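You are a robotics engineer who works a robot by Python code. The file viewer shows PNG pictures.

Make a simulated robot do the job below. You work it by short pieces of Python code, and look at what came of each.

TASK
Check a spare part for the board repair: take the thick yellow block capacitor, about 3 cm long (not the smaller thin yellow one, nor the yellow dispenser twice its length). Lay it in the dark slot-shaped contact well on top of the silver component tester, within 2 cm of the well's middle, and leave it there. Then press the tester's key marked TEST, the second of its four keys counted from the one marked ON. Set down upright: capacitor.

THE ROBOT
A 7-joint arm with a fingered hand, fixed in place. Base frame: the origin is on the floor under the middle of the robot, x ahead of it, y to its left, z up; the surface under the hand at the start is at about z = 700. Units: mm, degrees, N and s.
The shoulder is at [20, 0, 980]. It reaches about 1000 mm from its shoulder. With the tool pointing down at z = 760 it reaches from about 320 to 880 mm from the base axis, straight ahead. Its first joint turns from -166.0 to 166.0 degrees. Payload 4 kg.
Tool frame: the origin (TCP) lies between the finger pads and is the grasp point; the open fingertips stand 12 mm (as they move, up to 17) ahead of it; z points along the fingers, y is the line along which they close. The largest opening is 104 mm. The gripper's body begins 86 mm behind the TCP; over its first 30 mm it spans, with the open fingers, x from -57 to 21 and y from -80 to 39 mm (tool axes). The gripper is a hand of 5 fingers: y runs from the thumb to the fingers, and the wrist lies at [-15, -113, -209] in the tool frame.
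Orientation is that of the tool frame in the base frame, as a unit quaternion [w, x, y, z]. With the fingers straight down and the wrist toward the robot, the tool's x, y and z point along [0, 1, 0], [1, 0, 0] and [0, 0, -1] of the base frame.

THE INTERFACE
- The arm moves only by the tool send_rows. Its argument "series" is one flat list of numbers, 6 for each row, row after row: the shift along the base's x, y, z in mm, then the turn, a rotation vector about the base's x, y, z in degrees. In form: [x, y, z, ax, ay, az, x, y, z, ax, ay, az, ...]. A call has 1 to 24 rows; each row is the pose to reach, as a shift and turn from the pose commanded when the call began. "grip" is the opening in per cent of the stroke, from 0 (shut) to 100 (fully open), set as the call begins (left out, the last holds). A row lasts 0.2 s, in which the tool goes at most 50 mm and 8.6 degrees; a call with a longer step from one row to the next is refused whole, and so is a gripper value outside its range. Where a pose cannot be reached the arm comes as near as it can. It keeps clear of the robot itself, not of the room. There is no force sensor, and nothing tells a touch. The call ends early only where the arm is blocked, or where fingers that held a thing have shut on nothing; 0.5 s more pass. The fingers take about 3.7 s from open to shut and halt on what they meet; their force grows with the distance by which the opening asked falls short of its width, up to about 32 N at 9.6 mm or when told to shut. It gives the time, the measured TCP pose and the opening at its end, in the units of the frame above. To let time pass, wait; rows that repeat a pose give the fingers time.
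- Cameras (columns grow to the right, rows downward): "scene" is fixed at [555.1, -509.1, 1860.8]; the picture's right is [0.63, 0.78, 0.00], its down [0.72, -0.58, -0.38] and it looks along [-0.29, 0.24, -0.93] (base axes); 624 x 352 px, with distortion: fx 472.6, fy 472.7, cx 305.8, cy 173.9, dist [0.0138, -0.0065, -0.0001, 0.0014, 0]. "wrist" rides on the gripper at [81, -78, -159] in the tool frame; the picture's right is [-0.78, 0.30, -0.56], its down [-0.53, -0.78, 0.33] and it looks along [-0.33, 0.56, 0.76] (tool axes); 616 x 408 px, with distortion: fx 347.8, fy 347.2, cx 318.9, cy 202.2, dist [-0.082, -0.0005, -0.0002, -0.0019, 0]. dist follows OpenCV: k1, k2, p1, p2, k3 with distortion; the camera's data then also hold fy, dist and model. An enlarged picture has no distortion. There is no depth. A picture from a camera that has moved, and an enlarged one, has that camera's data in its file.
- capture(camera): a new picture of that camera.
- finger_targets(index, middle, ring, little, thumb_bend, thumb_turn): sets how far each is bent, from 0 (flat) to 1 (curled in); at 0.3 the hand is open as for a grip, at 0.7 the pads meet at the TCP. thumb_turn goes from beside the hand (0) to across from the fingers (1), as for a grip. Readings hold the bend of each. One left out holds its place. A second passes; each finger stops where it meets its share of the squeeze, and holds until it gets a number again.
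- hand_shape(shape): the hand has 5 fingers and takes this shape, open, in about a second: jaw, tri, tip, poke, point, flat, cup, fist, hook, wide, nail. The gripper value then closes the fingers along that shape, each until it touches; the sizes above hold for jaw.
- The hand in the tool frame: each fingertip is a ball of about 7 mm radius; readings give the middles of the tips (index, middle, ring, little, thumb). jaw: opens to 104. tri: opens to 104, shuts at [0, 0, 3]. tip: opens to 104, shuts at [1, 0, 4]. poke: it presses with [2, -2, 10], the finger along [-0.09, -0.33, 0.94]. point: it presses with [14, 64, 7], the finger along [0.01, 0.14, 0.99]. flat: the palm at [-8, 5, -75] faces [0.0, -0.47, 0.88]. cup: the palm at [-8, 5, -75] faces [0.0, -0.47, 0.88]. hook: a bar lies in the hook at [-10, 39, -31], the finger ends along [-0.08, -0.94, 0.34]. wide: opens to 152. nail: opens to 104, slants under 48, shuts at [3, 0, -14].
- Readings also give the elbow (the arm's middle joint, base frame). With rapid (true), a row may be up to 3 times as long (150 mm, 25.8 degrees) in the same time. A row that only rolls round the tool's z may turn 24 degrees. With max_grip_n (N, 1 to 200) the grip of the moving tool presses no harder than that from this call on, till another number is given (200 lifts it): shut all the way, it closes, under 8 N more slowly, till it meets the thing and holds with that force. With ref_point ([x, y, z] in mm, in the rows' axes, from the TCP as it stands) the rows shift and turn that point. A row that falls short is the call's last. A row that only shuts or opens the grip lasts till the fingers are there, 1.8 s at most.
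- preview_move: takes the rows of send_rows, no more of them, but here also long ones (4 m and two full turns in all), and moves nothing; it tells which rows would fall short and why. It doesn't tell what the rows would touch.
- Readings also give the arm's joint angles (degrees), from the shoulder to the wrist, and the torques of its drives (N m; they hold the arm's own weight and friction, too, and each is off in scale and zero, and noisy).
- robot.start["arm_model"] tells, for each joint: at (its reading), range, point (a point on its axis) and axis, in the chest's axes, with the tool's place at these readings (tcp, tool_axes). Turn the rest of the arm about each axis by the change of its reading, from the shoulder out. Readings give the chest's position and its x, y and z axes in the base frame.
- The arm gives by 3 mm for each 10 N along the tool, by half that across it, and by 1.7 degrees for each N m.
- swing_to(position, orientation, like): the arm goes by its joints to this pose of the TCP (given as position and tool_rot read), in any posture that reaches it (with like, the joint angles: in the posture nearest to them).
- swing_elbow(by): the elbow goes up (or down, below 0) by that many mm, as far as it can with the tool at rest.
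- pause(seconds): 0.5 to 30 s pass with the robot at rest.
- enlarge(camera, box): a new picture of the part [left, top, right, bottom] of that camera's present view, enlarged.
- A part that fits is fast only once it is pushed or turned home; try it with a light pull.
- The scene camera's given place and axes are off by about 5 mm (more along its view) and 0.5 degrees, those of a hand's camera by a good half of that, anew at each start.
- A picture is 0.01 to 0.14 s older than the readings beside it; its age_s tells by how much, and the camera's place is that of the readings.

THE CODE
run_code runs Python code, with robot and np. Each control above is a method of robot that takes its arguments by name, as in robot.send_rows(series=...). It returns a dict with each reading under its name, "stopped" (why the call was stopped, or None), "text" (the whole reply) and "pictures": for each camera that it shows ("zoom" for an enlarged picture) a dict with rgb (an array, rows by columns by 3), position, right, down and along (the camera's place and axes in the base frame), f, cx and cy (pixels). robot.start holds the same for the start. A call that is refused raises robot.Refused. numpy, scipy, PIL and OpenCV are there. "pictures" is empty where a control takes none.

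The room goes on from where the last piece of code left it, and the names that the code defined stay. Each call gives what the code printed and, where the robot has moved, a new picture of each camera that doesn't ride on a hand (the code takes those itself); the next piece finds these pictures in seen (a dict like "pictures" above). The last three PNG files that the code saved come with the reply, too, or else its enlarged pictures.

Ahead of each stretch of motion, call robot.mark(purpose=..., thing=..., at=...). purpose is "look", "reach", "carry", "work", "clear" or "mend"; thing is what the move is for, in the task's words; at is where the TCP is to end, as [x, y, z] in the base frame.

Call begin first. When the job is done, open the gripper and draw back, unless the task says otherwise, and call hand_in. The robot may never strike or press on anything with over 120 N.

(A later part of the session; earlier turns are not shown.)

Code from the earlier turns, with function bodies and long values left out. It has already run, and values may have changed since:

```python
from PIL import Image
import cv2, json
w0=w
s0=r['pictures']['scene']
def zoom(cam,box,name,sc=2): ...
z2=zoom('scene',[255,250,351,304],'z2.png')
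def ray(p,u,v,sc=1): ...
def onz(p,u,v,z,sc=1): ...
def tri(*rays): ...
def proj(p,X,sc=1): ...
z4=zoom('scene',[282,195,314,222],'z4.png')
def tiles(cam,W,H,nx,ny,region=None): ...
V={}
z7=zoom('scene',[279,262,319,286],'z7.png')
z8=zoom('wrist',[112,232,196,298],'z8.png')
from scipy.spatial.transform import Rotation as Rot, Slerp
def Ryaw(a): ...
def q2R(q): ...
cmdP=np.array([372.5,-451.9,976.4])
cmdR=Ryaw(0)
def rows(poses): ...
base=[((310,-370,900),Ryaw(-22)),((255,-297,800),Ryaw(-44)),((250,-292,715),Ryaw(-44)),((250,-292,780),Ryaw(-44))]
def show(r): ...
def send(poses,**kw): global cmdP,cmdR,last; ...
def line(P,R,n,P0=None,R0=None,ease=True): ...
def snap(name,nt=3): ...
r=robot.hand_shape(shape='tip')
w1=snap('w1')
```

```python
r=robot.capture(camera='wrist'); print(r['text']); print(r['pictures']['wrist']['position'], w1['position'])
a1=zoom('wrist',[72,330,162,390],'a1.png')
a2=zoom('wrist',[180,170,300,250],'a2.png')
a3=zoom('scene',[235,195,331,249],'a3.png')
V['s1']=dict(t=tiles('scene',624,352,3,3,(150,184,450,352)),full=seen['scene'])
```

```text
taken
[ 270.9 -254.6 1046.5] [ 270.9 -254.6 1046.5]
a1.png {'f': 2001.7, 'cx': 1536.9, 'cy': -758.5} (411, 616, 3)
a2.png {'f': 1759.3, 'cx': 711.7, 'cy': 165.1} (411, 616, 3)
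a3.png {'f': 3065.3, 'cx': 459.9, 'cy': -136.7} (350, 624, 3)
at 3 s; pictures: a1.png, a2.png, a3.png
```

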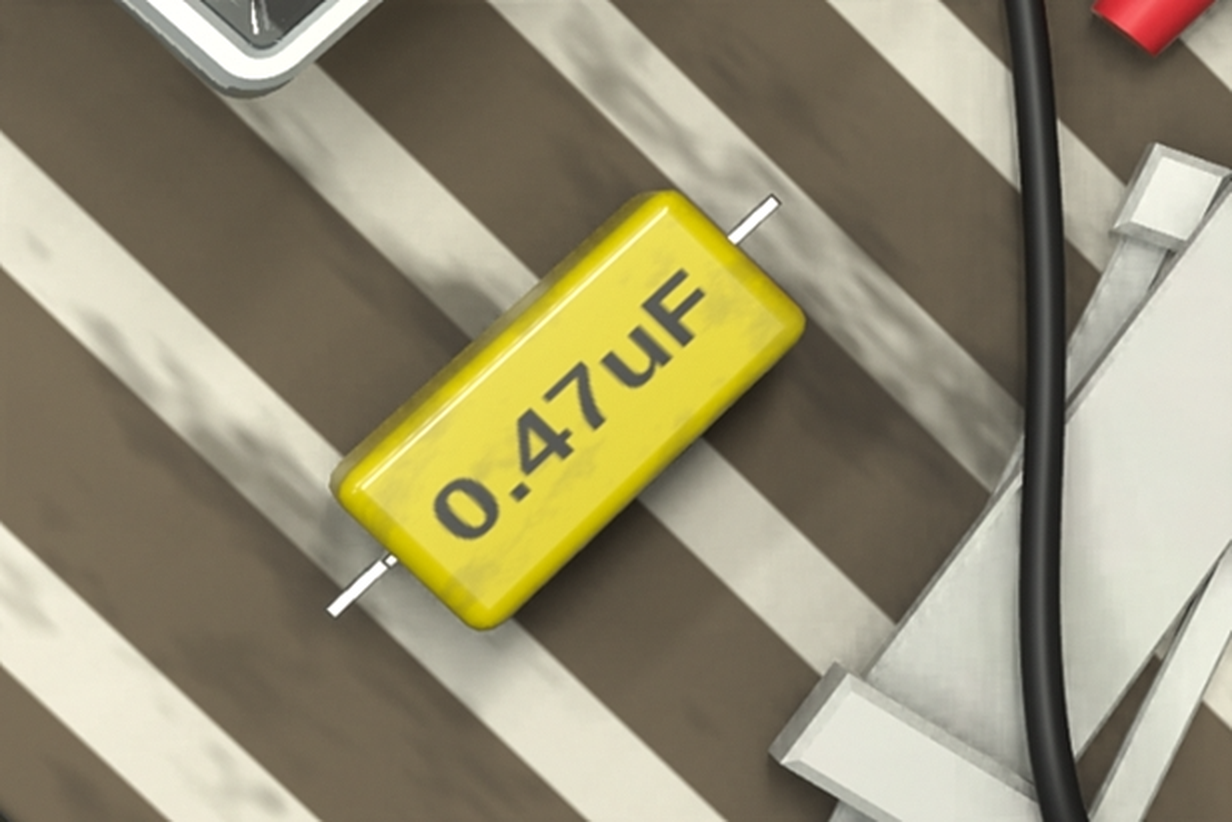

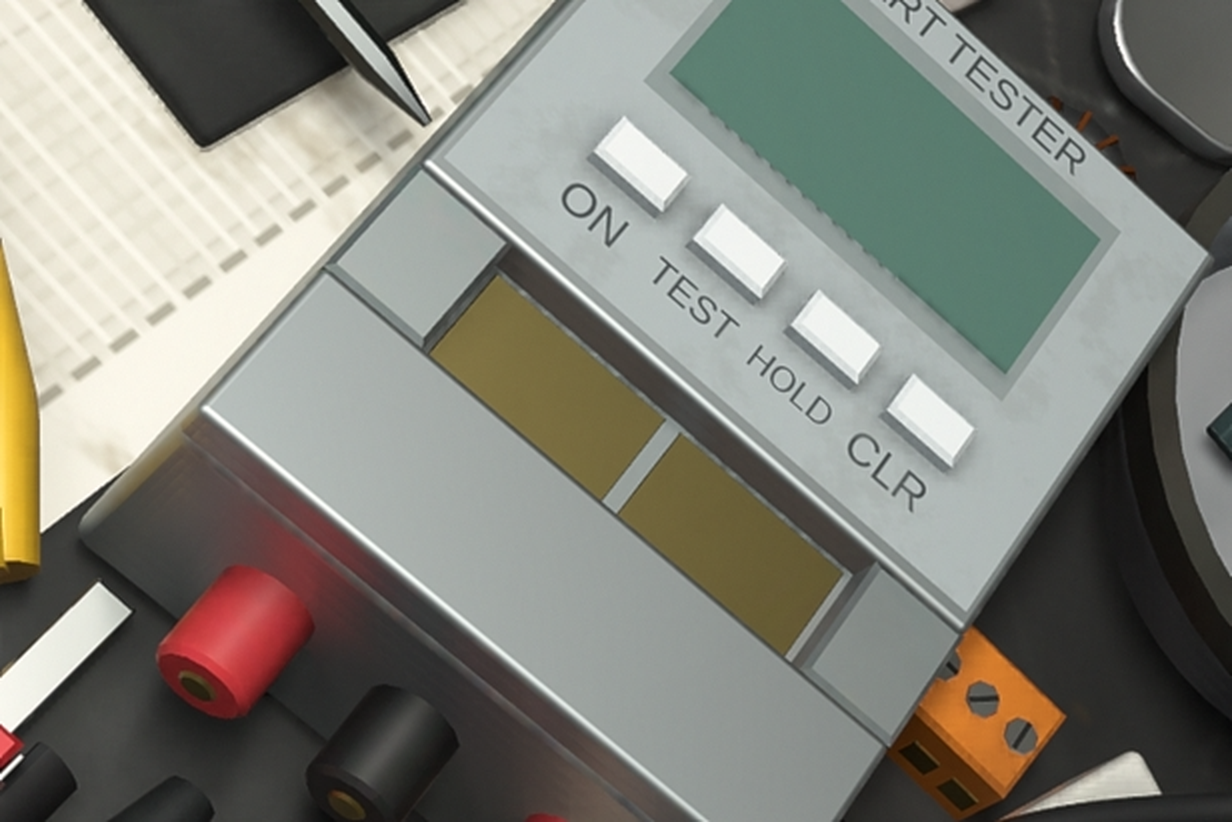

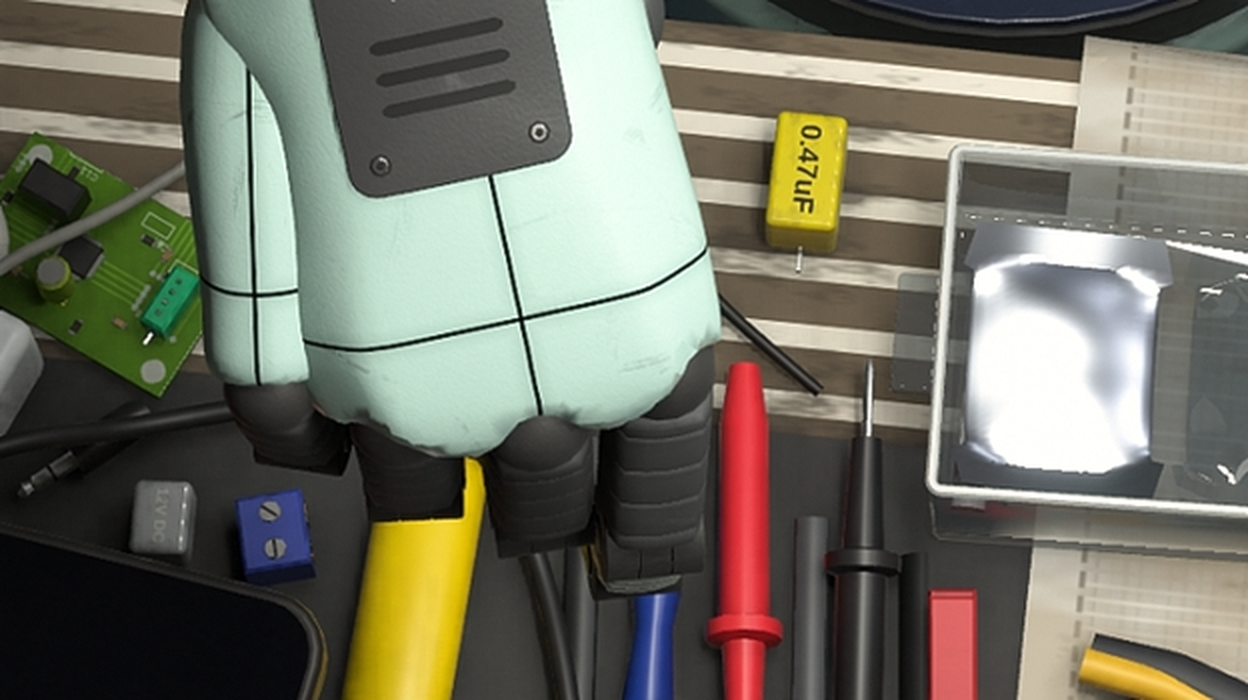

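```python
from scipy.optimize import least_squares
from scipy.sparse import lil_matrix
def ortho(ps,x0,x1,y0,y1,z,res):
    xs=np.arange(x0,x1,res); ys=np.arange(y1,y0,-res)
    X,Y=np.meshgrid(xs,ys); out=np.zeros(X.shape+(3,),np.uint8); best=np.full(X.shape,-1.0)
    for p in ps:
        D=np.stack([X-p['position'][0],Y-p['position'][1],np.full(X.shape,z-p['position'][2])],-1)
        c=D@np.array([p['right'],p['down'],p['along']]).T
        u=(p['f']*c[...,0]/c[...,2]+p['cx']).astype(np.float32); v=(p['f']*c[...,1]/c[...,2]+p['cy']).astype(np.float32)
        H,W=p['rgb'].shape[:2]
        m=np.minimum(np.minimum(u,W-1-u),np.minimum(v,H-1-v)); m[c[...,2]<=0]=-1
        im=cv2.remap(p['rgb'],u,v,cv2.INTER_CUBIC)
        k=(m>best)&(m>=0); out[k]=im[k]; best[k]=m[k]
    return out,best>=0
sift=cv2.SIFT_create(nfeatures=12000,contrastThreshold=0.025)
REG=(150,620,-600,-80,710,0.3)
def feats(name):
    v=V[name]; im,m=ortho(v['t'],*REG)
    m=cv2.erode(m.astype(np.uint8),np.ones((15,15)))
    kp,de=sift.detectAndCompute(cv2.cvtColor(im,cv2.COLOR_RGB2GRAY),m)
    keep=[i for i,k in enumerate(kp) if k.size<14]
    pt=np.array([kp[i].pt for i in keep])-0.25; de=de[keep]
    v['X']=np.stack([REG[0]+pt[:,0]*REG[5],REG[3]-pt[:,1]*REG[5],np.full(len(pt),REG[4])],1); v['de']=de; v['ang']=np.array([kp[i].angle for i in keep]); v['o']=im
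    p=v['full']; v['C']=np.array(p['position'],float); v['Rc']=Rot.from_matrix(np.array([p['right'],p['down'],p['along']]).T).as_matrix()
    d=(v['X']-v['C'])@v['Rc']; v['d']=d/np.linalg.norm(d,axis=1)[:,None]
def match(a,b):
    A,B=V[a],V[b]
    ms=cv2.BFMatcher().knnMatch(A['de'],B['de'],k=2); out=[]
    for m,n in ms:
        if m.distance<0.7*n.distance and np.linalg.norm(A['X'][m.queryIdx]-B['X'][m.trainIdx])<45 and abs((A['ang'][m.queryIdx]-B['ang'][m.trainIdx]+180)%360-180)<15:
            out.append((m.queryIdx,m.trainIdx))
    return np.array(out).reshape(-1,2)
for n in ('w0','w1','s0','s1'): feats(n)
M={}
for a,b in [('w0','w1'),('w0','s1'),('w1','s0'),('w1','s1')]:
    M[a,b]=match(a,b); print(a,b,len(M[a,b]))
def campose(name,x,wn):
    v=V[name]
    if name[0]=='s':
        return v['C']+v['Rc']@x[0:3], v['Rc']@Rot.from_rotvec(np.radians(x[3:6])).as_matrix()
    C=v['C']+v['Rc']@x[6:9]; R=v['Rc']@Rot.from_rotvec(np.radians(x[9:12])).as_matrix()
    i=12+6*wn.index(name); T=np.array(v['pose'][0]); dR=Rot.from_rotvec(np.radians(x[i+3:i+6])).as_matrix()
    return T+x[i:i+3]+dR@(C-T), dR@R
def BA(sp=0.5,sr=0.1):
    wn=sorted({n for k in M for n in k if n[0]=='w'})
    sig=np.array([4,4,7,.4,.4,.4,2,2,3,.25,.25,.25]+[sp,sp,sp,sr,sr,sr]*len(wn))
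    def epi(x):
        out=[]
        for (a,b),m in M.items():
            if len(m)==0: continue
            Ca,Ra=campose(a,x,wn);Cb,Rb=campose(b,x,wn)
            da=V[a]['d'][m[:,0]]@Ra.T; db=V[b]['d'][m[:,1]]@Rb.T
            n=np.cross(da,db); n/=np.linalg.norm(n,axis=1)[:,None]
            out.append(n@(Cb-Ca)*np.linalg.norm(V[a]['C']-V[b]['C'])/np.linalg.norm(Cb-Ca))
        return np.concatenate(out)
    x=np.zeros(len(sig))
    for s in (8,3,1,0.5,0.3,0.3):
        e=epi(x); wgt=1/np.sqrt(1+(e/s)**2)*(abs(e)<4*s)
        sol=least_squares(lambda x:np.concatenate([epi(x)*wgt/max(s,0.3),x/sig]),x); x=sol.x
    e=epi(x); print('n',len(e),'median',np.median(abs(e)))
    sd=np.sqrt(np.diag(np.linalg.inv(sol.jac.T@sol.jac)))
    with np.printoptions(precision=2): print(x.reshape(-1,6)); print(sd.reshape(-1,6)[:2])
    return x,wn
bx,wn=BA()
def fix(p,name):
    C,R=campose(name,bx,wn); q=dict(p); q.update(position=C,right=R[:,0],down=R[:,1],along=R[:,2]); return q
print('TEST',tri(ray(fix(z7,'s0'),667,513,2),ray(fix(z8,'w0'),735,246,2),ray(fix(a2,'w1'),739,247,2)))
print('TEST raw',tri(ray(z8,735,246,2),ray(a2,739,247,2)))
print('dot',tri(ray(fix(z4,'s0'),592,288,2),ray(fix(a1,'w1'),516,487,2)))
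print('lead',tri(ray(fix(z4,'s0'),583,542,2),ray(fix(a1,'w1'),776,200,2)))
print('pad',tri(ray(fix(z8,'w0'),564,394,2),ray(fix(a2,'w1'),666,420,2)))
```

```text
w0 w1 982
w0 s1 519
w1 s0 298
w1 s1 266
n 2065 median 0.06149271379842572
[[ 3.93  3.52 -8.88  0.13  0.52  0.13]
 [-0.28 -0.35  0.9   0.17  0.07  0.05]
 [-0.08  0.26 -0.12 -0.05 -0.01 -0.01]
 [-0.01 -0.26  0.1   0.04 -0.04  0.01]]
[[2.49 2.6  4.55 0.14 0.15 0.2 ]
 [1.62 1.6  2.11 0.18 0.15 0.17]]
TEST (array([ 410.5, -391.5,  740.6]), [0.1, 0.3, 0.3])
TEST raw (array([ 409.9, -392.1,  737.7]), [0.4, 0.4])
dot (array([ 255.4, -278.3,  712.6]), [0.1, 0.1])
lead (array([ 271.5, -292.8,  698. ]), [0.1, 0.1])
pad (array([ 394.2, -386.7,  732.9]), [0.0, 0.0])
at 3 s; pictures: none, as the robot has not moved
```

```python
def cap_outline(p,z):
    x0,x1,y0,y1,res=225,290,-312,-247,0.08
    im,m=ortho([p],x0,x1,y0,y1,z,res)
    hsv=cv2.cvtColor(im,cv2.COLOR_RGB2HSV)
    k=((hsv[...,0]>20)&(hsv[...,0]<38)&(hsv[...,1]>130)&(hsv[...,2]>110)).astype(np.uint8)
    c=max(cv2.findContours(k,cv2.RETR_EXTERNAL,cv2.CHAIN_APPROX_NONE)[0],key=cv2.contourArea)[:,0].astype(float)
    P=np.stack([x0+c[:,0]*res,y1-c[:,1]*res],1).astype(np.float32)
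    print(cv2.minAreaRect(P)); return im
i1=cap_outline(fix(a1,'w1'),712); i2=cap_outline(fix(z4,'s0'),712)
Image.fromarray(np.hstack([i1,i2])).save('o1.png')
ims=[ortho([fix(p,n)],350,430,-425,-345,738.5,0.125)[0] for p,n in ((z8,'w0'),(a2,'w1'),(z7,'s0'))]
Image.fromarray(np.hstack(ims)).save('o2.png')
```

```text
((260.2043762207031, -280.9604187011719), (14.598600387573242, 23.946151733398438), 44.797576904296875)
((260.8199462890625, -281.739990234375), (14.198734283447266, 26.021528244018555), 44.999961853027344)
at 3 s; pictures: o1.png, o2.png
```

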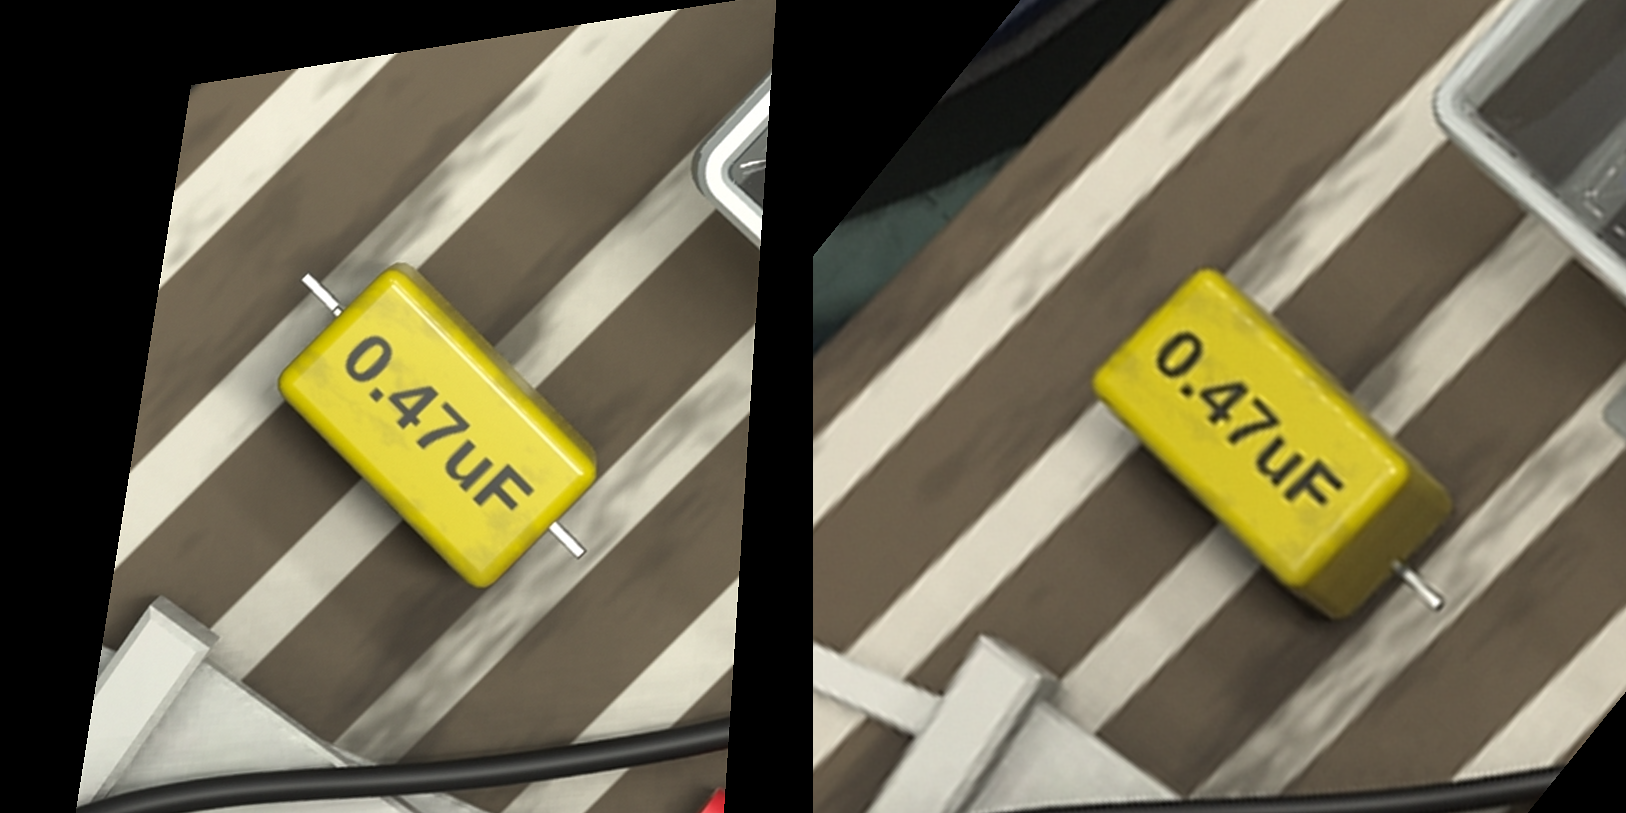

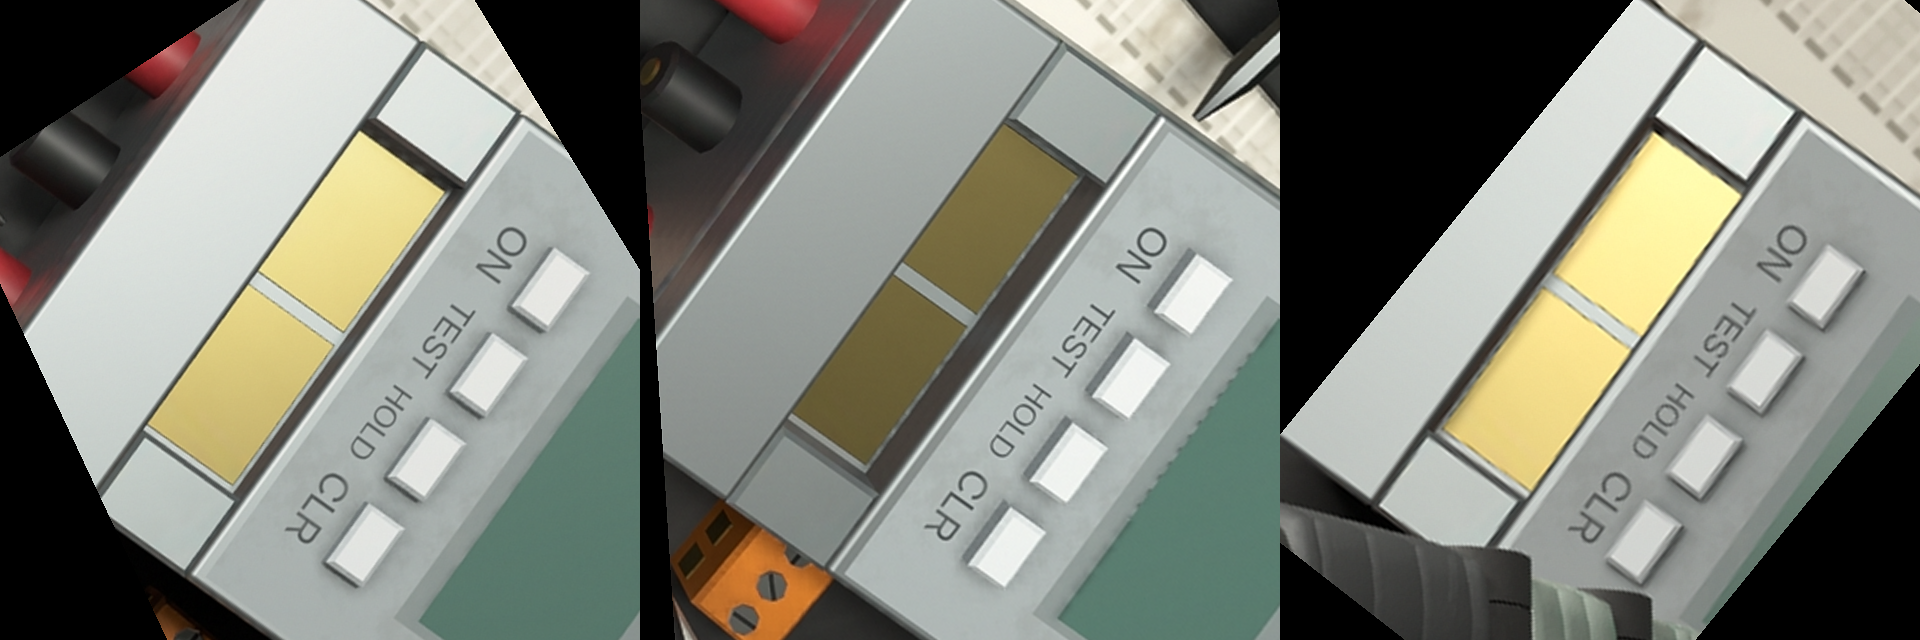

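```python
robot.mark(purpose='reach',thing='thick yellow block capacitor',at=[260,-281,713])
P0=cmdP.copy(); P1=np.array([260.0,-281.3,752.0]); Pc=np.array([262,-285,815.])
ps=[]
n=7
for i in range(1,n+1):
    t=i/n; t=0.5*t+0.5*(3*t*t-2*t**3)
    ps.append(((1-t)**2*P0+2*t*(1-t)*Pc+t*t*P1,Ryaw(-26-19*min(1,t*1.15))))
send(ps,grip=37)
w2=snap('w2')
b1=zoom('wrist',[210,230,360,350],'b1.png')
```

```text
{'stopped': None, 'time_s': 4.7, 'position': [261.6, -281.5, 752.1], 'tool_rot': [-0.001, 0.923, 0.384, 0.002], 'finger_gap': 36.3, 'bend': [0.54, 0.93, 0.95, 0.96, 0.56, 1.0], 'fingertips': [[0.0, 25.9, 3.9], [-8.7, -4.0, -47.7], [-25.1, -6.9, -56.2], [-36.5, -8.2, -61.6], [0.7, -27.8, 2.8]], 'joint angles': [110.6, 44.4, 61.4, 140.0, 44.9, -32.7, -73.6], 'joint torques': [-0.24, -17.77, 3.78, -2.03, -0.5, -0.19, 0.16], 'elbow': [-73.0, -247.8, 1251.6]}
b1.png {'f': 1154.8, 'cx': 423.1, 'cy': -92.7} (411, 616, 3)
at 5 s; pictures: scene, w2.png, b1.png
```

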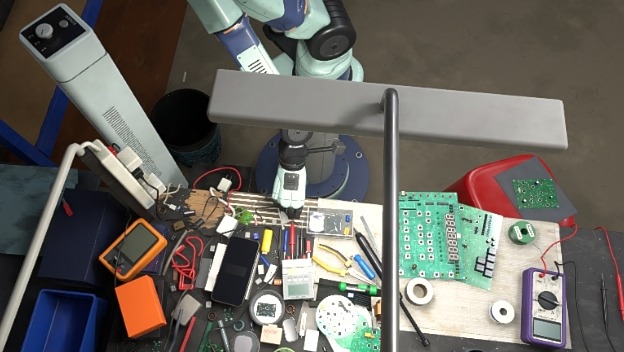

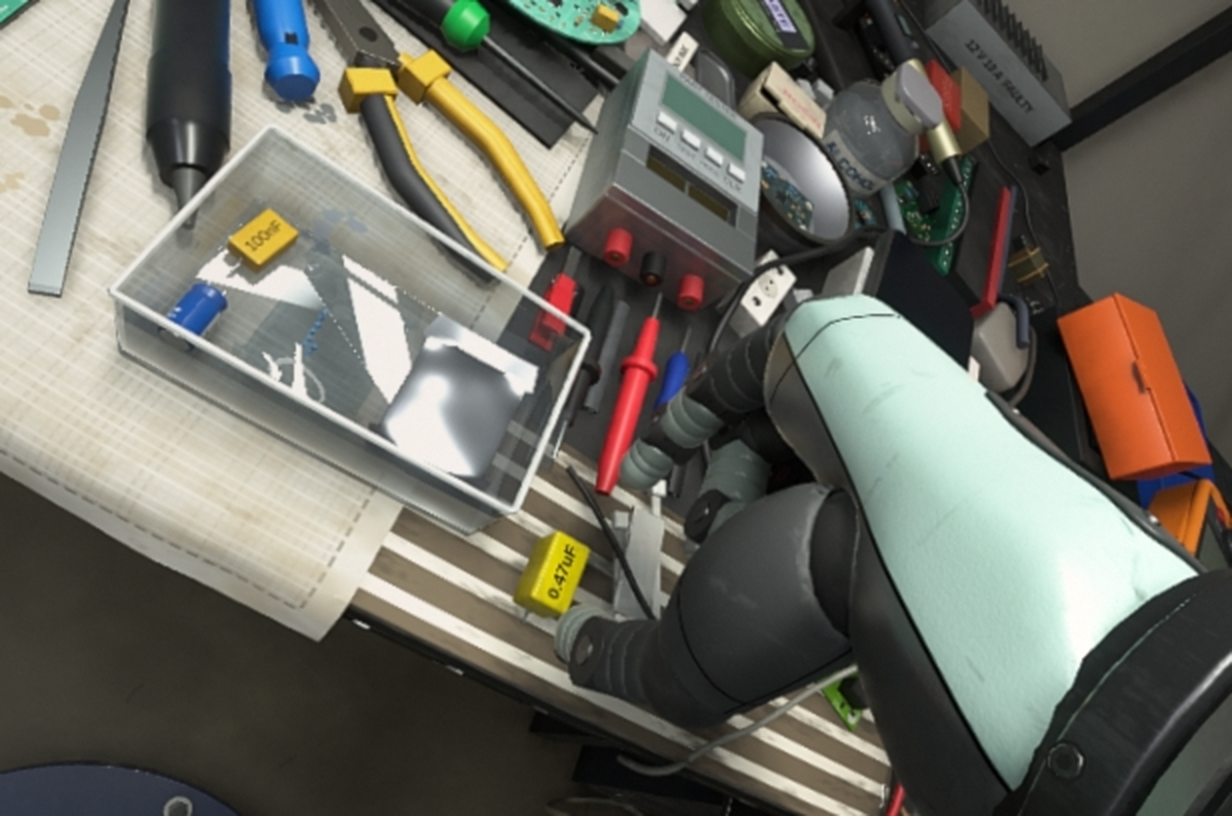

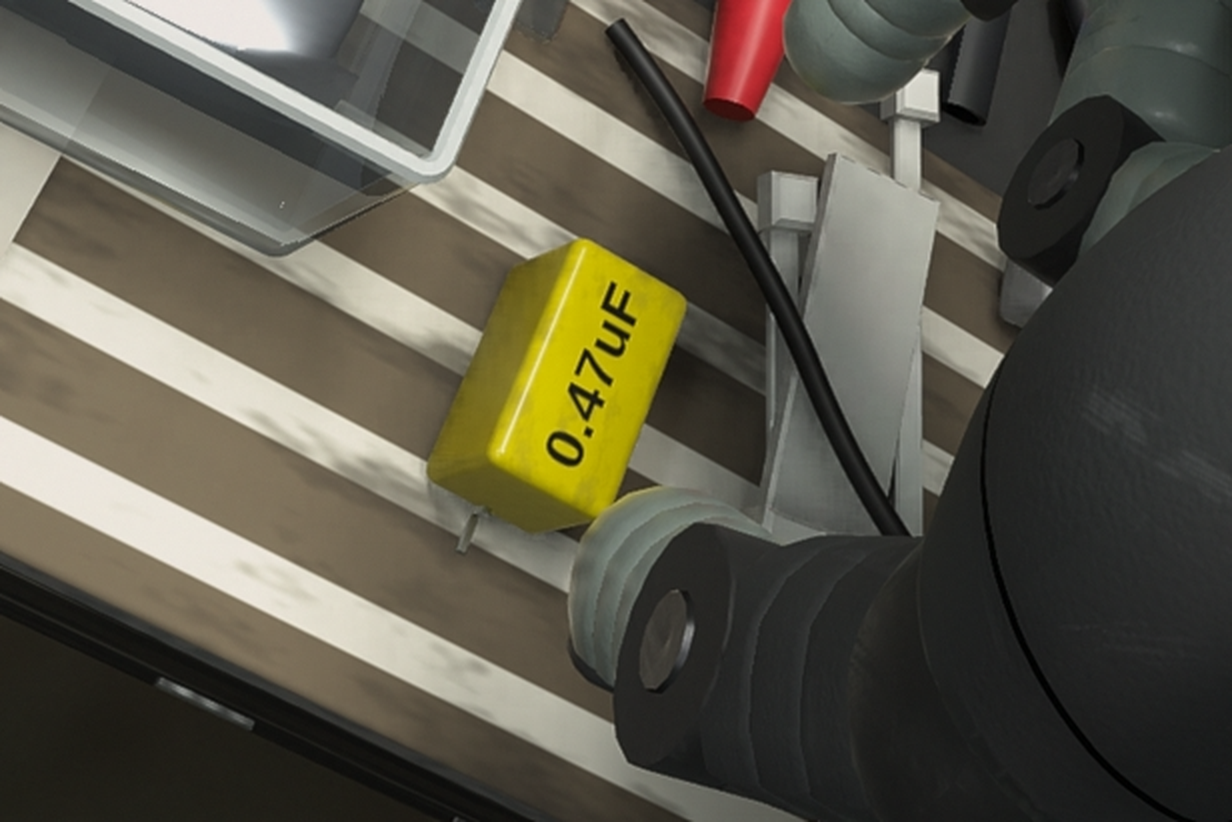

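```python
feats('w2')
for b in ('w0','w1','s0','s1'):
    M['w2',b]=match('w2',b); print(b,len(M['w2',b]))
bx,wn=BA(0.6,0.12)
def report():
    print('TEST',tri(ray(fix(z7,'s0'),667,513,2),ray(fix(z8,'w0'),735,246,2),ray(fix(a2,'w1'),739,247,2)))
    print('dot',tri(ray(fix(z4,'s0'),592,288,2),ray(fix(a1,'w1'),516,487,2),ray(fix(b1,'w2'),589,432,2)))
    print('lead',tri(ray(fix(z4,'s0'),583,542,2),ray(fix(a1,'w1'),776,200,2)))
    print('lead2',tri(ray(fix(b1,'w2'),461,550,2),ray(fix(a1,'w1'),331,612,2)))
    print('pad',tri(ray(fix(z8,'w0'),564,394,2),ray(fix(a2,'w1'),666,420,2)))
report()
i1=cap_outline(fix(a1,'w1'),712)
def drawtips(p,name,fn,sc=2,extra=None):
    v=V[name]; i=12+6*wn.index(name)
    T=np.array(v['pose'][0])+bx[i:i+3]; R=Rot.from_rotvec(np.radians(bx[i+3:i+6])).as_matrix()@q2R(v['pose'][1])
    q=fix(p,name); im=cv2.resize(p['rgb'],None,fx=sc,fy=sc,interpolation=cv2.INTER_CUBIC)
    for t in (v['tips'][0],v['tips'][4]):
        X=T+R@np.array(t); d=X-q['position']; d/=np.linalg.norm(d); e1=np.cross(d,[0,0,1]); e1/=np.linalg.norm(e1); e2=np.cross(d,e1)
        a=np.linspace(0,2*np.pi,60)
        uv=proj(q,X+7*(np.outer(np.cos(a),e1)+np.outer(np.sin(a),e2)),sc)
        cv2.polylines(im,[uv.round().astype(np.int32)],True,(255,0,0),1)
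    Image.fromarray(im).save(fn)
b2=robot.enlarge(camera='wrist',box=[240,200,370,350])['pictures']['zoom']
drawtips(b2,'w2','b2.png')
b3=zoom('scene',[262,176,326,226],'b3.png')
```

```text
w0 274
w1 410
s0 147
s1 132
n 3028 median 0.059069098406369584
[[  4.49   4.13 -12.94   0.23   0.55   0.1 ]
 [ -1.27  -0.81   0.38   0.12  -0.05   0.06]
 [  0.14   0.21  -0.04  -0.04  -0.04   0.  ]
 [ -0.76   0.37  -0.1    0.01  -0.03   0.02]
 [  0.46  -0.58   0.09   0.05   0.01  -0.03]]
[[2.37 2.47 3.53 0.12 0.13 0.2 ]
 [1.56 1.43 2.03 0.17 0.13 0.16]]
TEST (array([ 410.6, -389.9,  738.3]), [0.1, 0.3, 0.3])
dot (array([ 254.5, -276.2,  711.4]), [0.2, 0.2, 0.3])
lead (array([ 270.7, -290.6,  695.8]), [0.1, 0.1])
lead2 (array([ 247.6, -267.4,  696.1]), [0.1, 0.1])
pad (array([ 394.1, -385. ,  730.6]), [0.0, 0.0])
((259.4200439453125, -278.5400390625), (14.594703674316406, 23.92848777770996), 45.0)
b3.png {'f': 3309.6, 'cx': 394.8, 'cy': -14.9} (350, 624, 3)
at 5 s; pictures: b2.png, b3.png
```

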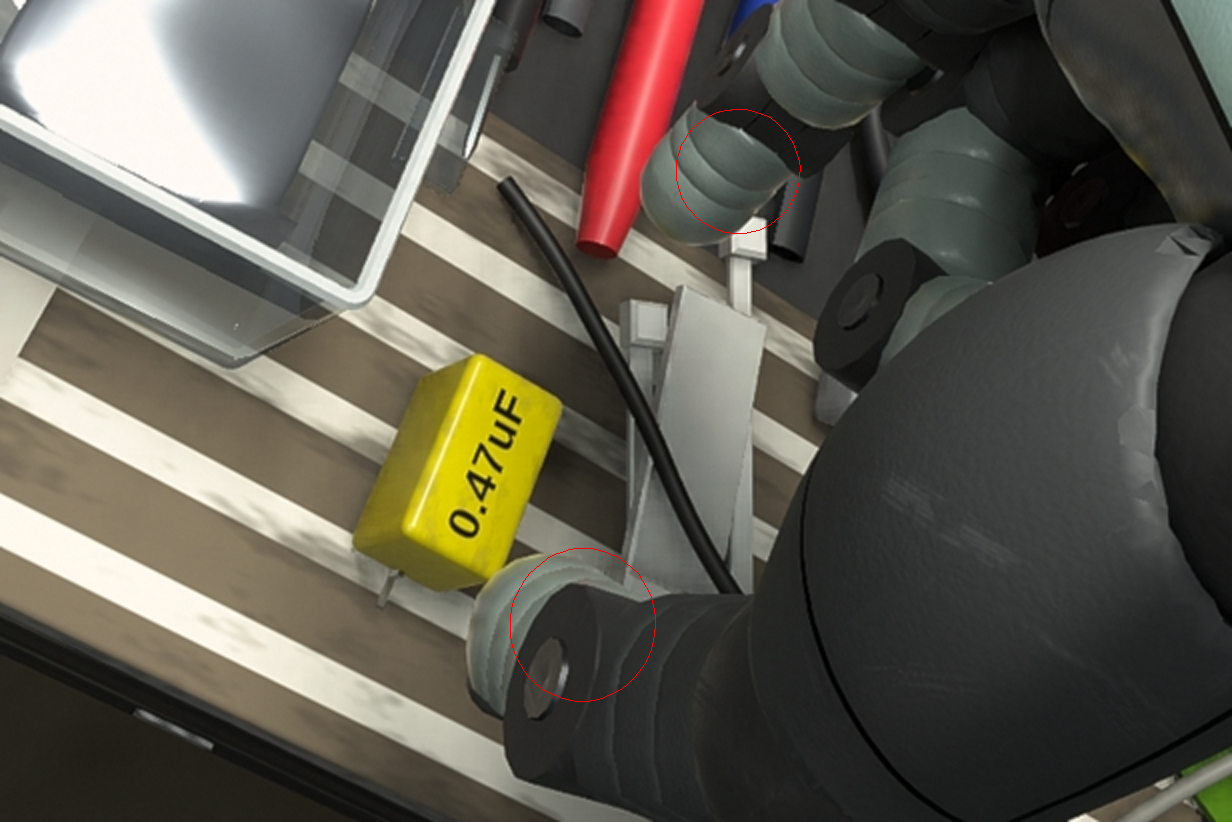

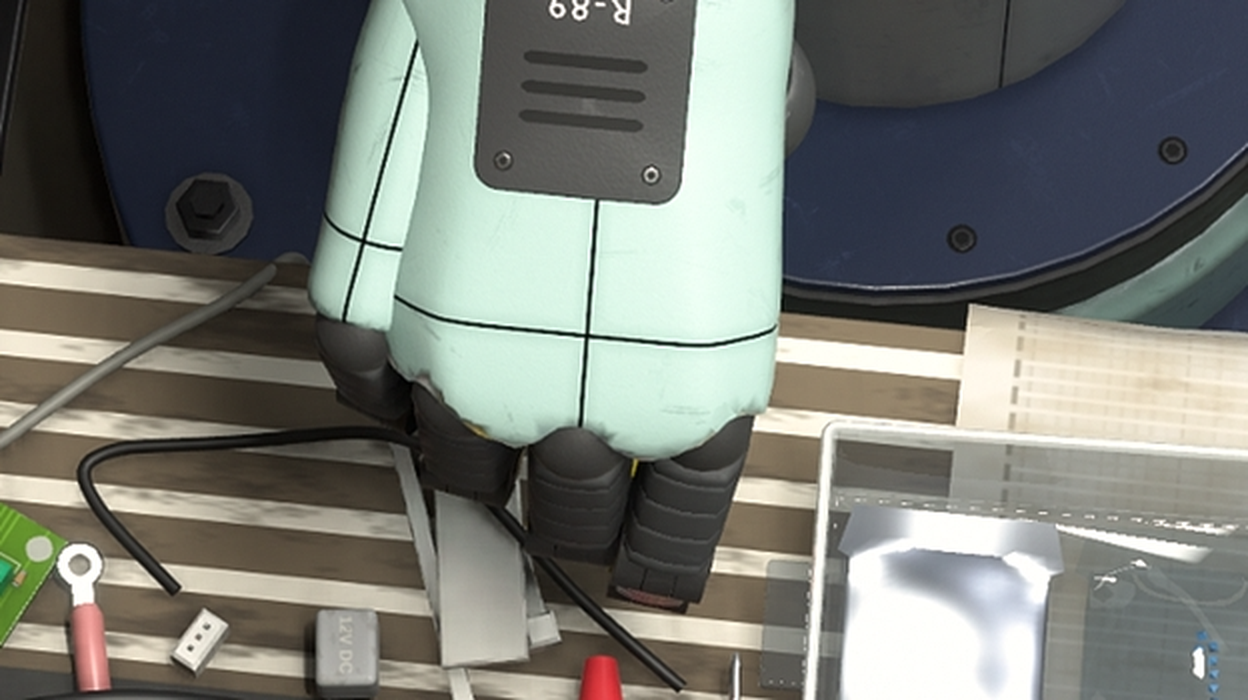

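```python
b4=zoom('scene',[280,204,310,224],'b4.png')
def toolpose(name):
    v=V[name]; i=12+6*wn.index(name)
    return np.array(v['pose'][0])+bx[i:i+3], Rot.from_rotvec(np.radians(bx[i+3:i+6])).as_matrix()@q2R(v['pose'][1])
T,R=toolpose('w2')
for uv in [(610,596),(686,610),(650,598)]:
    print(uv,R.T@(onz(fix(b3,'s0'),*uv,755,2)-T))
print('cap',R.T@(np.array([259.15,-279.0,711.4])-T))
b5=zoom('wrist',[295,205,355,255],'b5.png')
b6=zoom('wrist',[262,292,332,352],'b6.png')
drawtips(b5,'w2','b5.png');drawtips(b6,'w2','b6.png')
```

```text
b4.png {'f': 7401.4, 'cx': 480.6, 'cy': -452.8} (350, 624, 3)
(610, 596) [-5.  38.3 -2.9]
(686, 610) [ 8.5 39.5 -2.8]
(650, 598) [ 2.  37.9 -2.8]
cap [-0.1 -4.2 40.8]
b5.png {'f': 2837.9, 'cx': 257.9, 'cy': -22.6} (411, 616, 3)
b6.png {'f': 2292.0, 'cx': 454.0, 'cy': -596.4} (411, 616, 3)
at 5 s; pictures: b4.png, b5.png, b6.png
```

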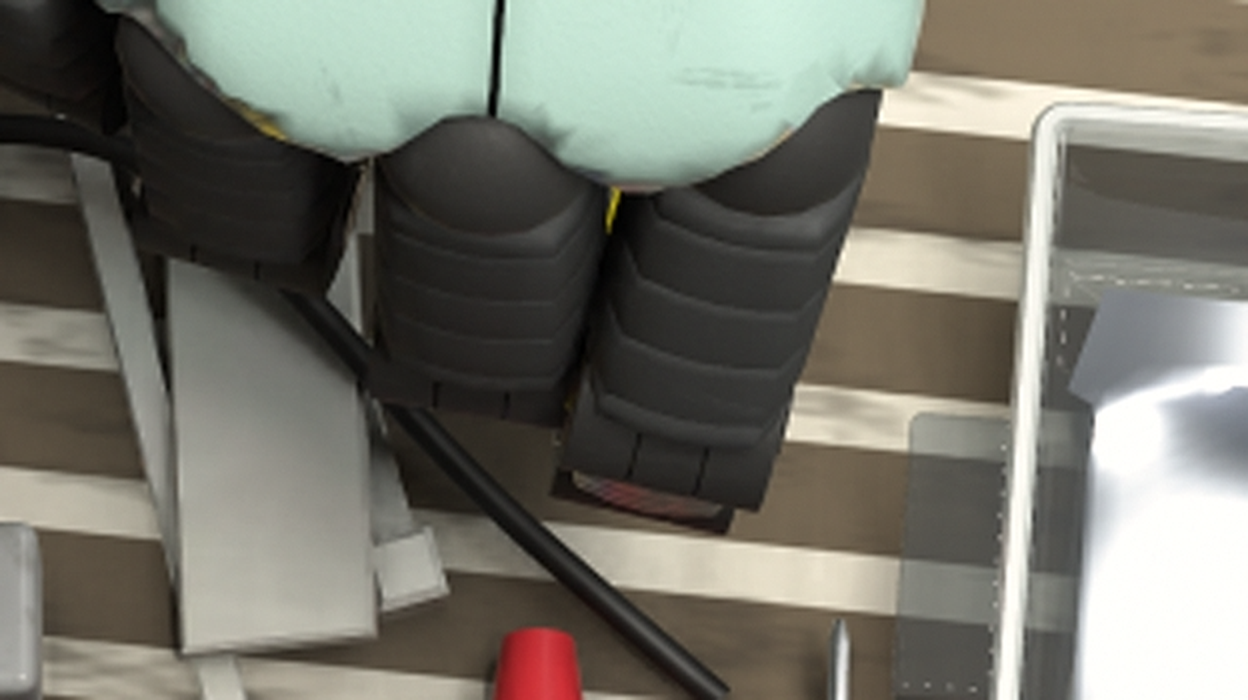

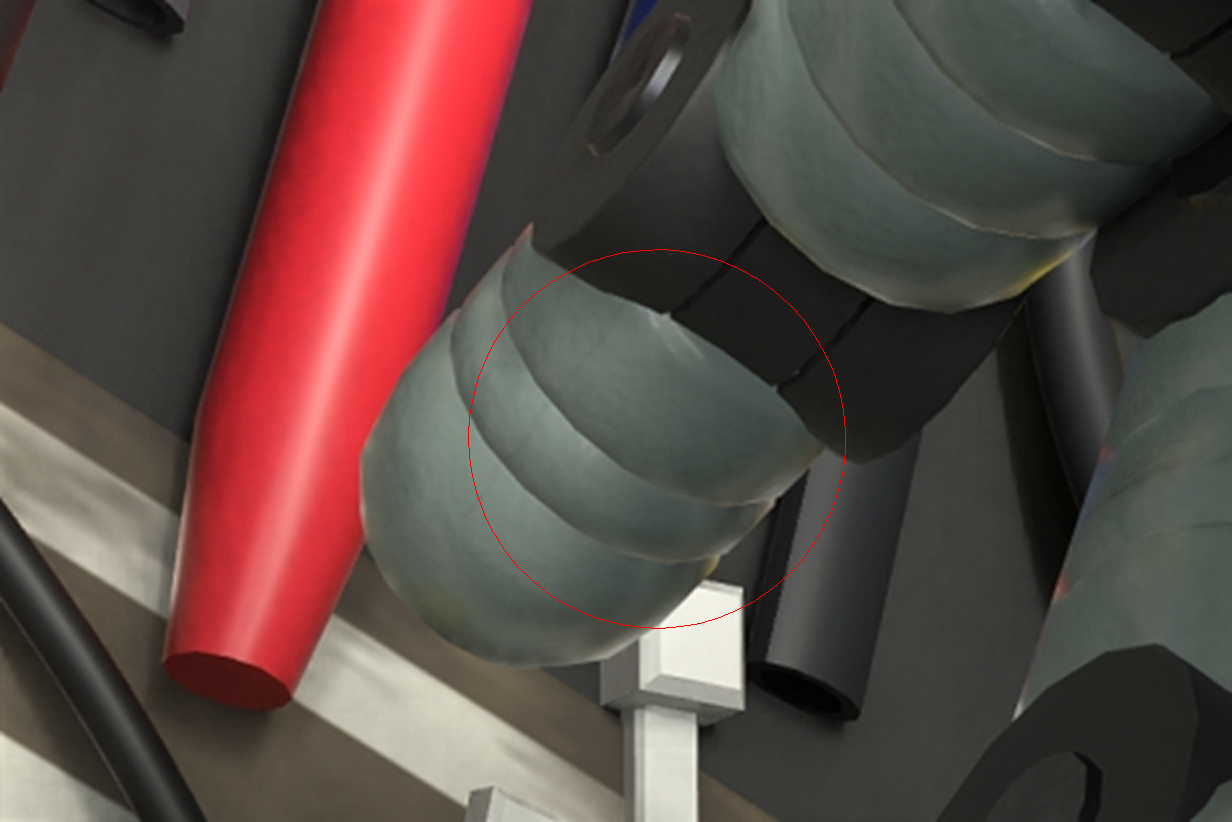

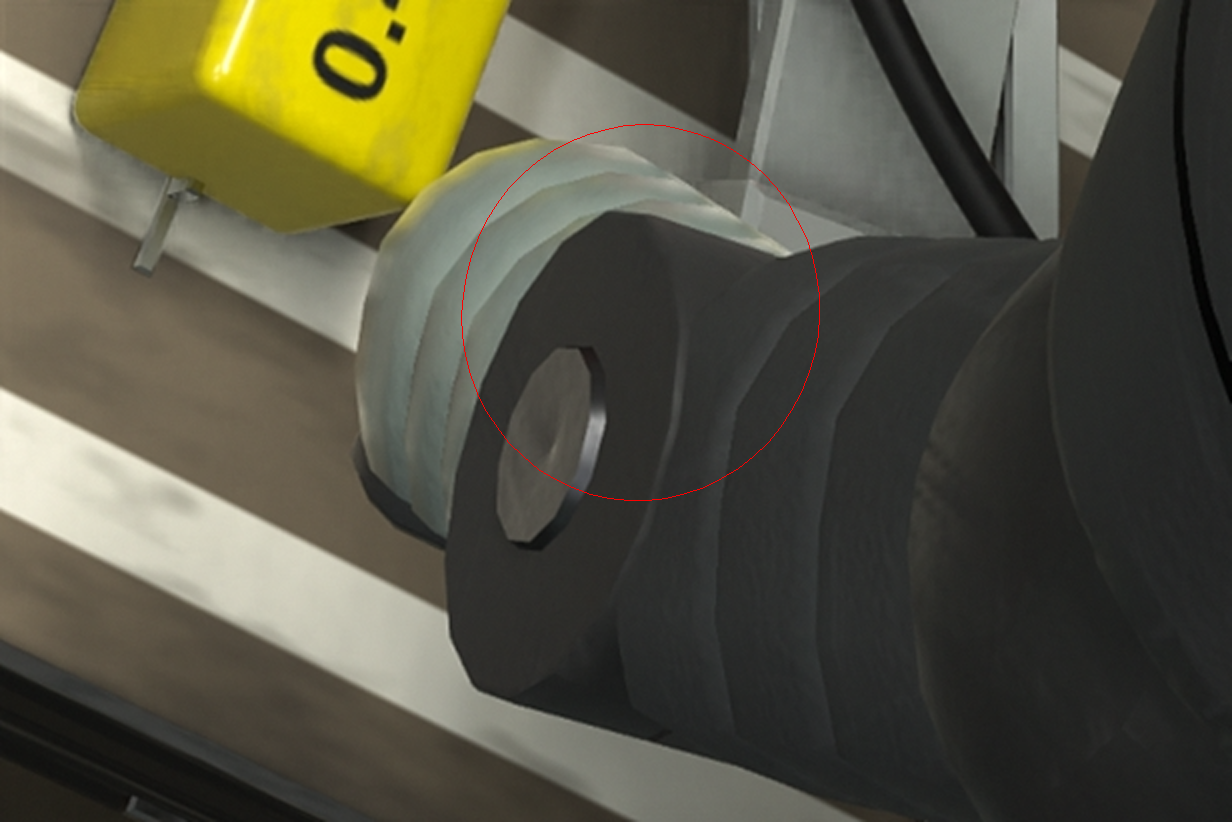

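```python
V['w0']['tips']=robot.start['fingertips']
def drawtips2(p,cname,name,fn,sc=2,idx=(0,1,2,3,4),crop=None):
    v=V[name]; T,R=toolpose(name)
    q=fix(p,cname); im=cv2.resize(p['rgb'],None,fx=sc,fy=sc,interpolation=cv2.INTER_CUBIC)
    for j in idx:
        X=T+R@np.array(v['tips'][j]); d=X-q['position']; d/=np.linalg.norm(d); e1=np.cross(d,[0,0,1]); e1/=np.linalg.norm(e1); e2=np.cross(d,e1)
        a=np.linspace(0,2*np.pi,60)
        uv=proj(q,X+7*(np.outer(np.cos(a),e1)+np.outer(np.sin(a),e2)),sc); print(j,proj(q,X,sc))
        cv2.polylines(im,[uv.round().astype(np.int32)],True,(255,0,0),1)
    Image.fromarray(im).save(fn)
drawtips2(z2,'s0','w0','d1.png')
drawtips2(a3,'s0','w1','d2.png',idx=(0,))
drawtips2(b4,'s0','w2','d3.png',idx=(0,))
```

```text
0 [[376.2 450.2]]
1 [[287.4 534.6]]
2 [[188.8 606.2]]
3 [[ 86.1 649.4]]
4 [[-136.7 -140.8]]
0 [[611.1 521. ]]
0 [[640.9 375.3]]
at 5 s; pictures: d1.png, d2.png, d3.png
```

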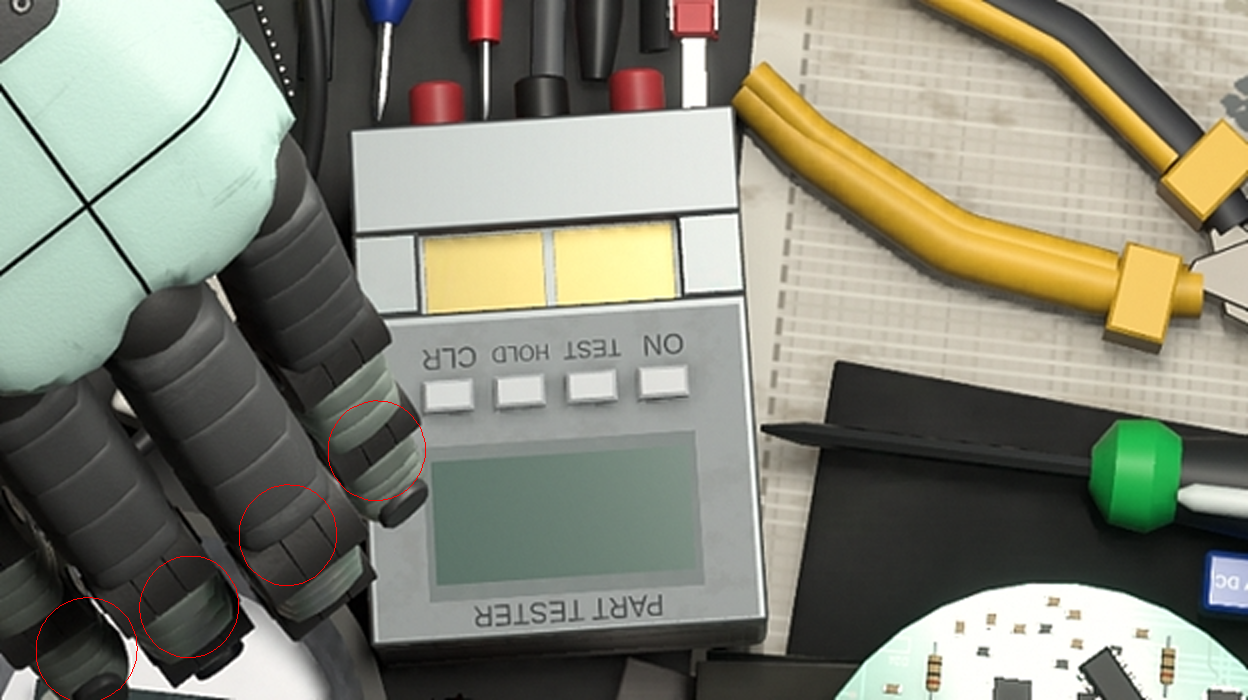

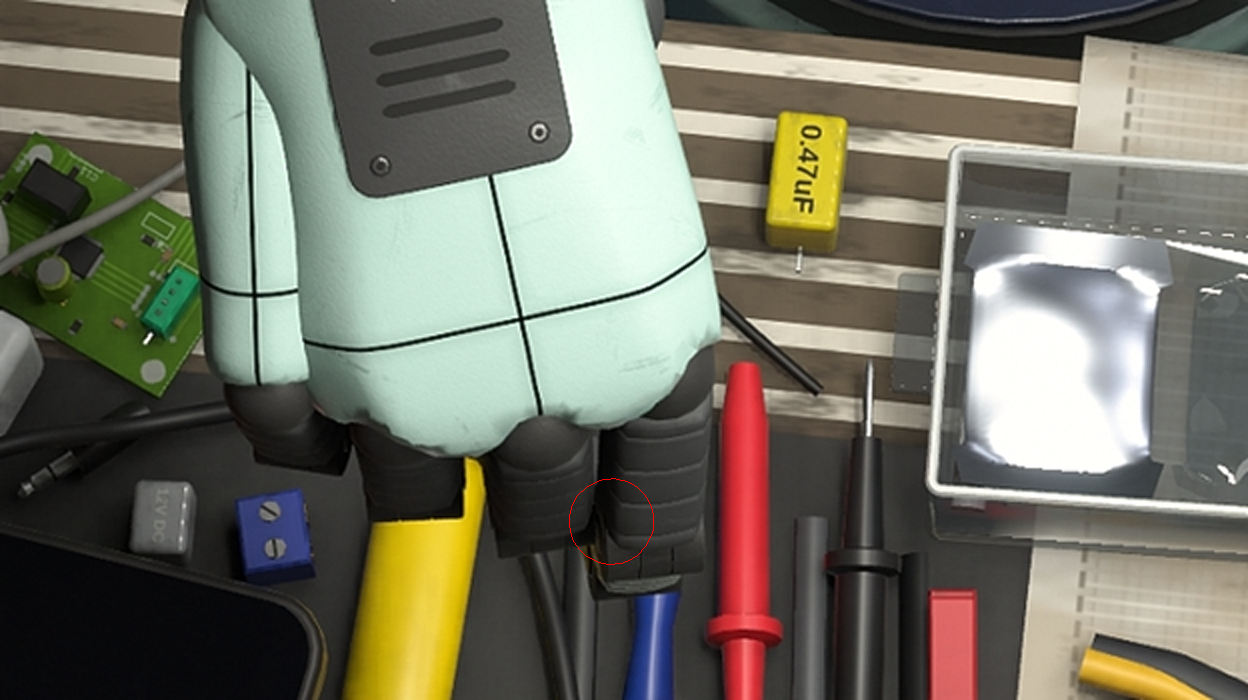

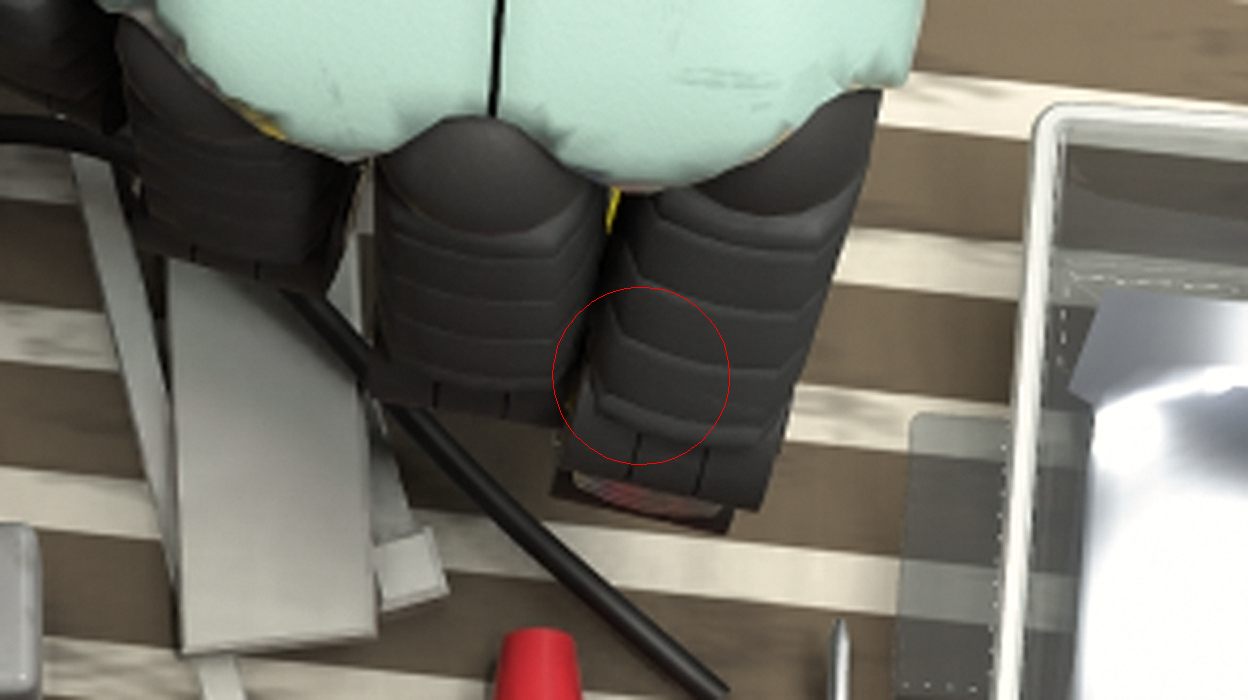

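```python
def lookat(ps,name,X,half,N=600):
    q0=fix(ps[0],name); C=q0['position']; d=X-C; L=np.linalg.norm(d); d/=L
    e1=q0['right']-d*(d@q0['right']); e1/=np.linalg.norm(e1); e2=np.cross(d,e1)
    g=(np.arange(N)-N/2)*2*half/N; A,B=np.meshgrid(g,g)
    D=L*d+A[...,None]*e1+B[...,None]*e2
    out=np.zeros((N,N,3),np.uint8); best=np.full((N,N),-1.0)
    for p in ps:
        c=D@np.array([q0['right'],q0['down'],q0['along']]).T
        u=(p['f']*c[...,0]/c[...,2]+p['cx']).astype(np.float32); v=(p['f']*c[...,1]/c[...,2]+p['cy']).astype(np.float32)
        H,W=p['rgb'].shape[:2]; m=np.minimum(np.minimum(u,W-1-u),np.minimum(v,H-1-v))
        im=cv2.remap(p['rgb'],u,v,cv2.INTER_CUBIC); k=(m>best)&(m>=0); out[k]=im[k]; best[k]=m[k]
    return out,e1,e2
rowsI=[];E={}
for j in (0,4):
    ims=[]
    for n in ('w0','w1','w2'):
        T,R=toolpose(n); X=T+R@np.array(V[n]['tips'][j])
        im,e1,e2=lookat(V[n]['t'],n,X,20); E[n,j]=(R.T@e1,R.T@e2)
        im=(255*(im/255.)**0.7).astype(np.uint8)
        cv2.circle(im,(300,300),105,(255,0,0),1); ims.append(im)
    rowsI.append(np.hstack(ims))
Image.fromarray(np.vstack(rowsI)).save('tips.png')
with np.printoptions(precision=2): print(E)
```

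```text
{('w0', 0): (array([-0.76,  0.27, -0.58]), array([-0.55, -0.75,  0.37])), ('w1', 0): (array([-0.77,  0.28, -0.58]), array([-0.51, -0.81,  0.28])), ('w2', 0): (array([-0.77,  0.28, -0.58]), array([-0.5 , -0.82,  0.27])), ('w0', 4): (array([-0.83,  0.31, -0.46]), array([-0.32, -0.94, -0.05])), ('w1', 4): (array([-0.81,  0.31, -0.5 ]), array([-0.38, -0.92,  0.05])), ('w2', 4): (array([-0.8 ,  0.31, -0.51]), array([-0.4 , -0.91,  0.08]))}
at 5 s; pictures: tips.png
```

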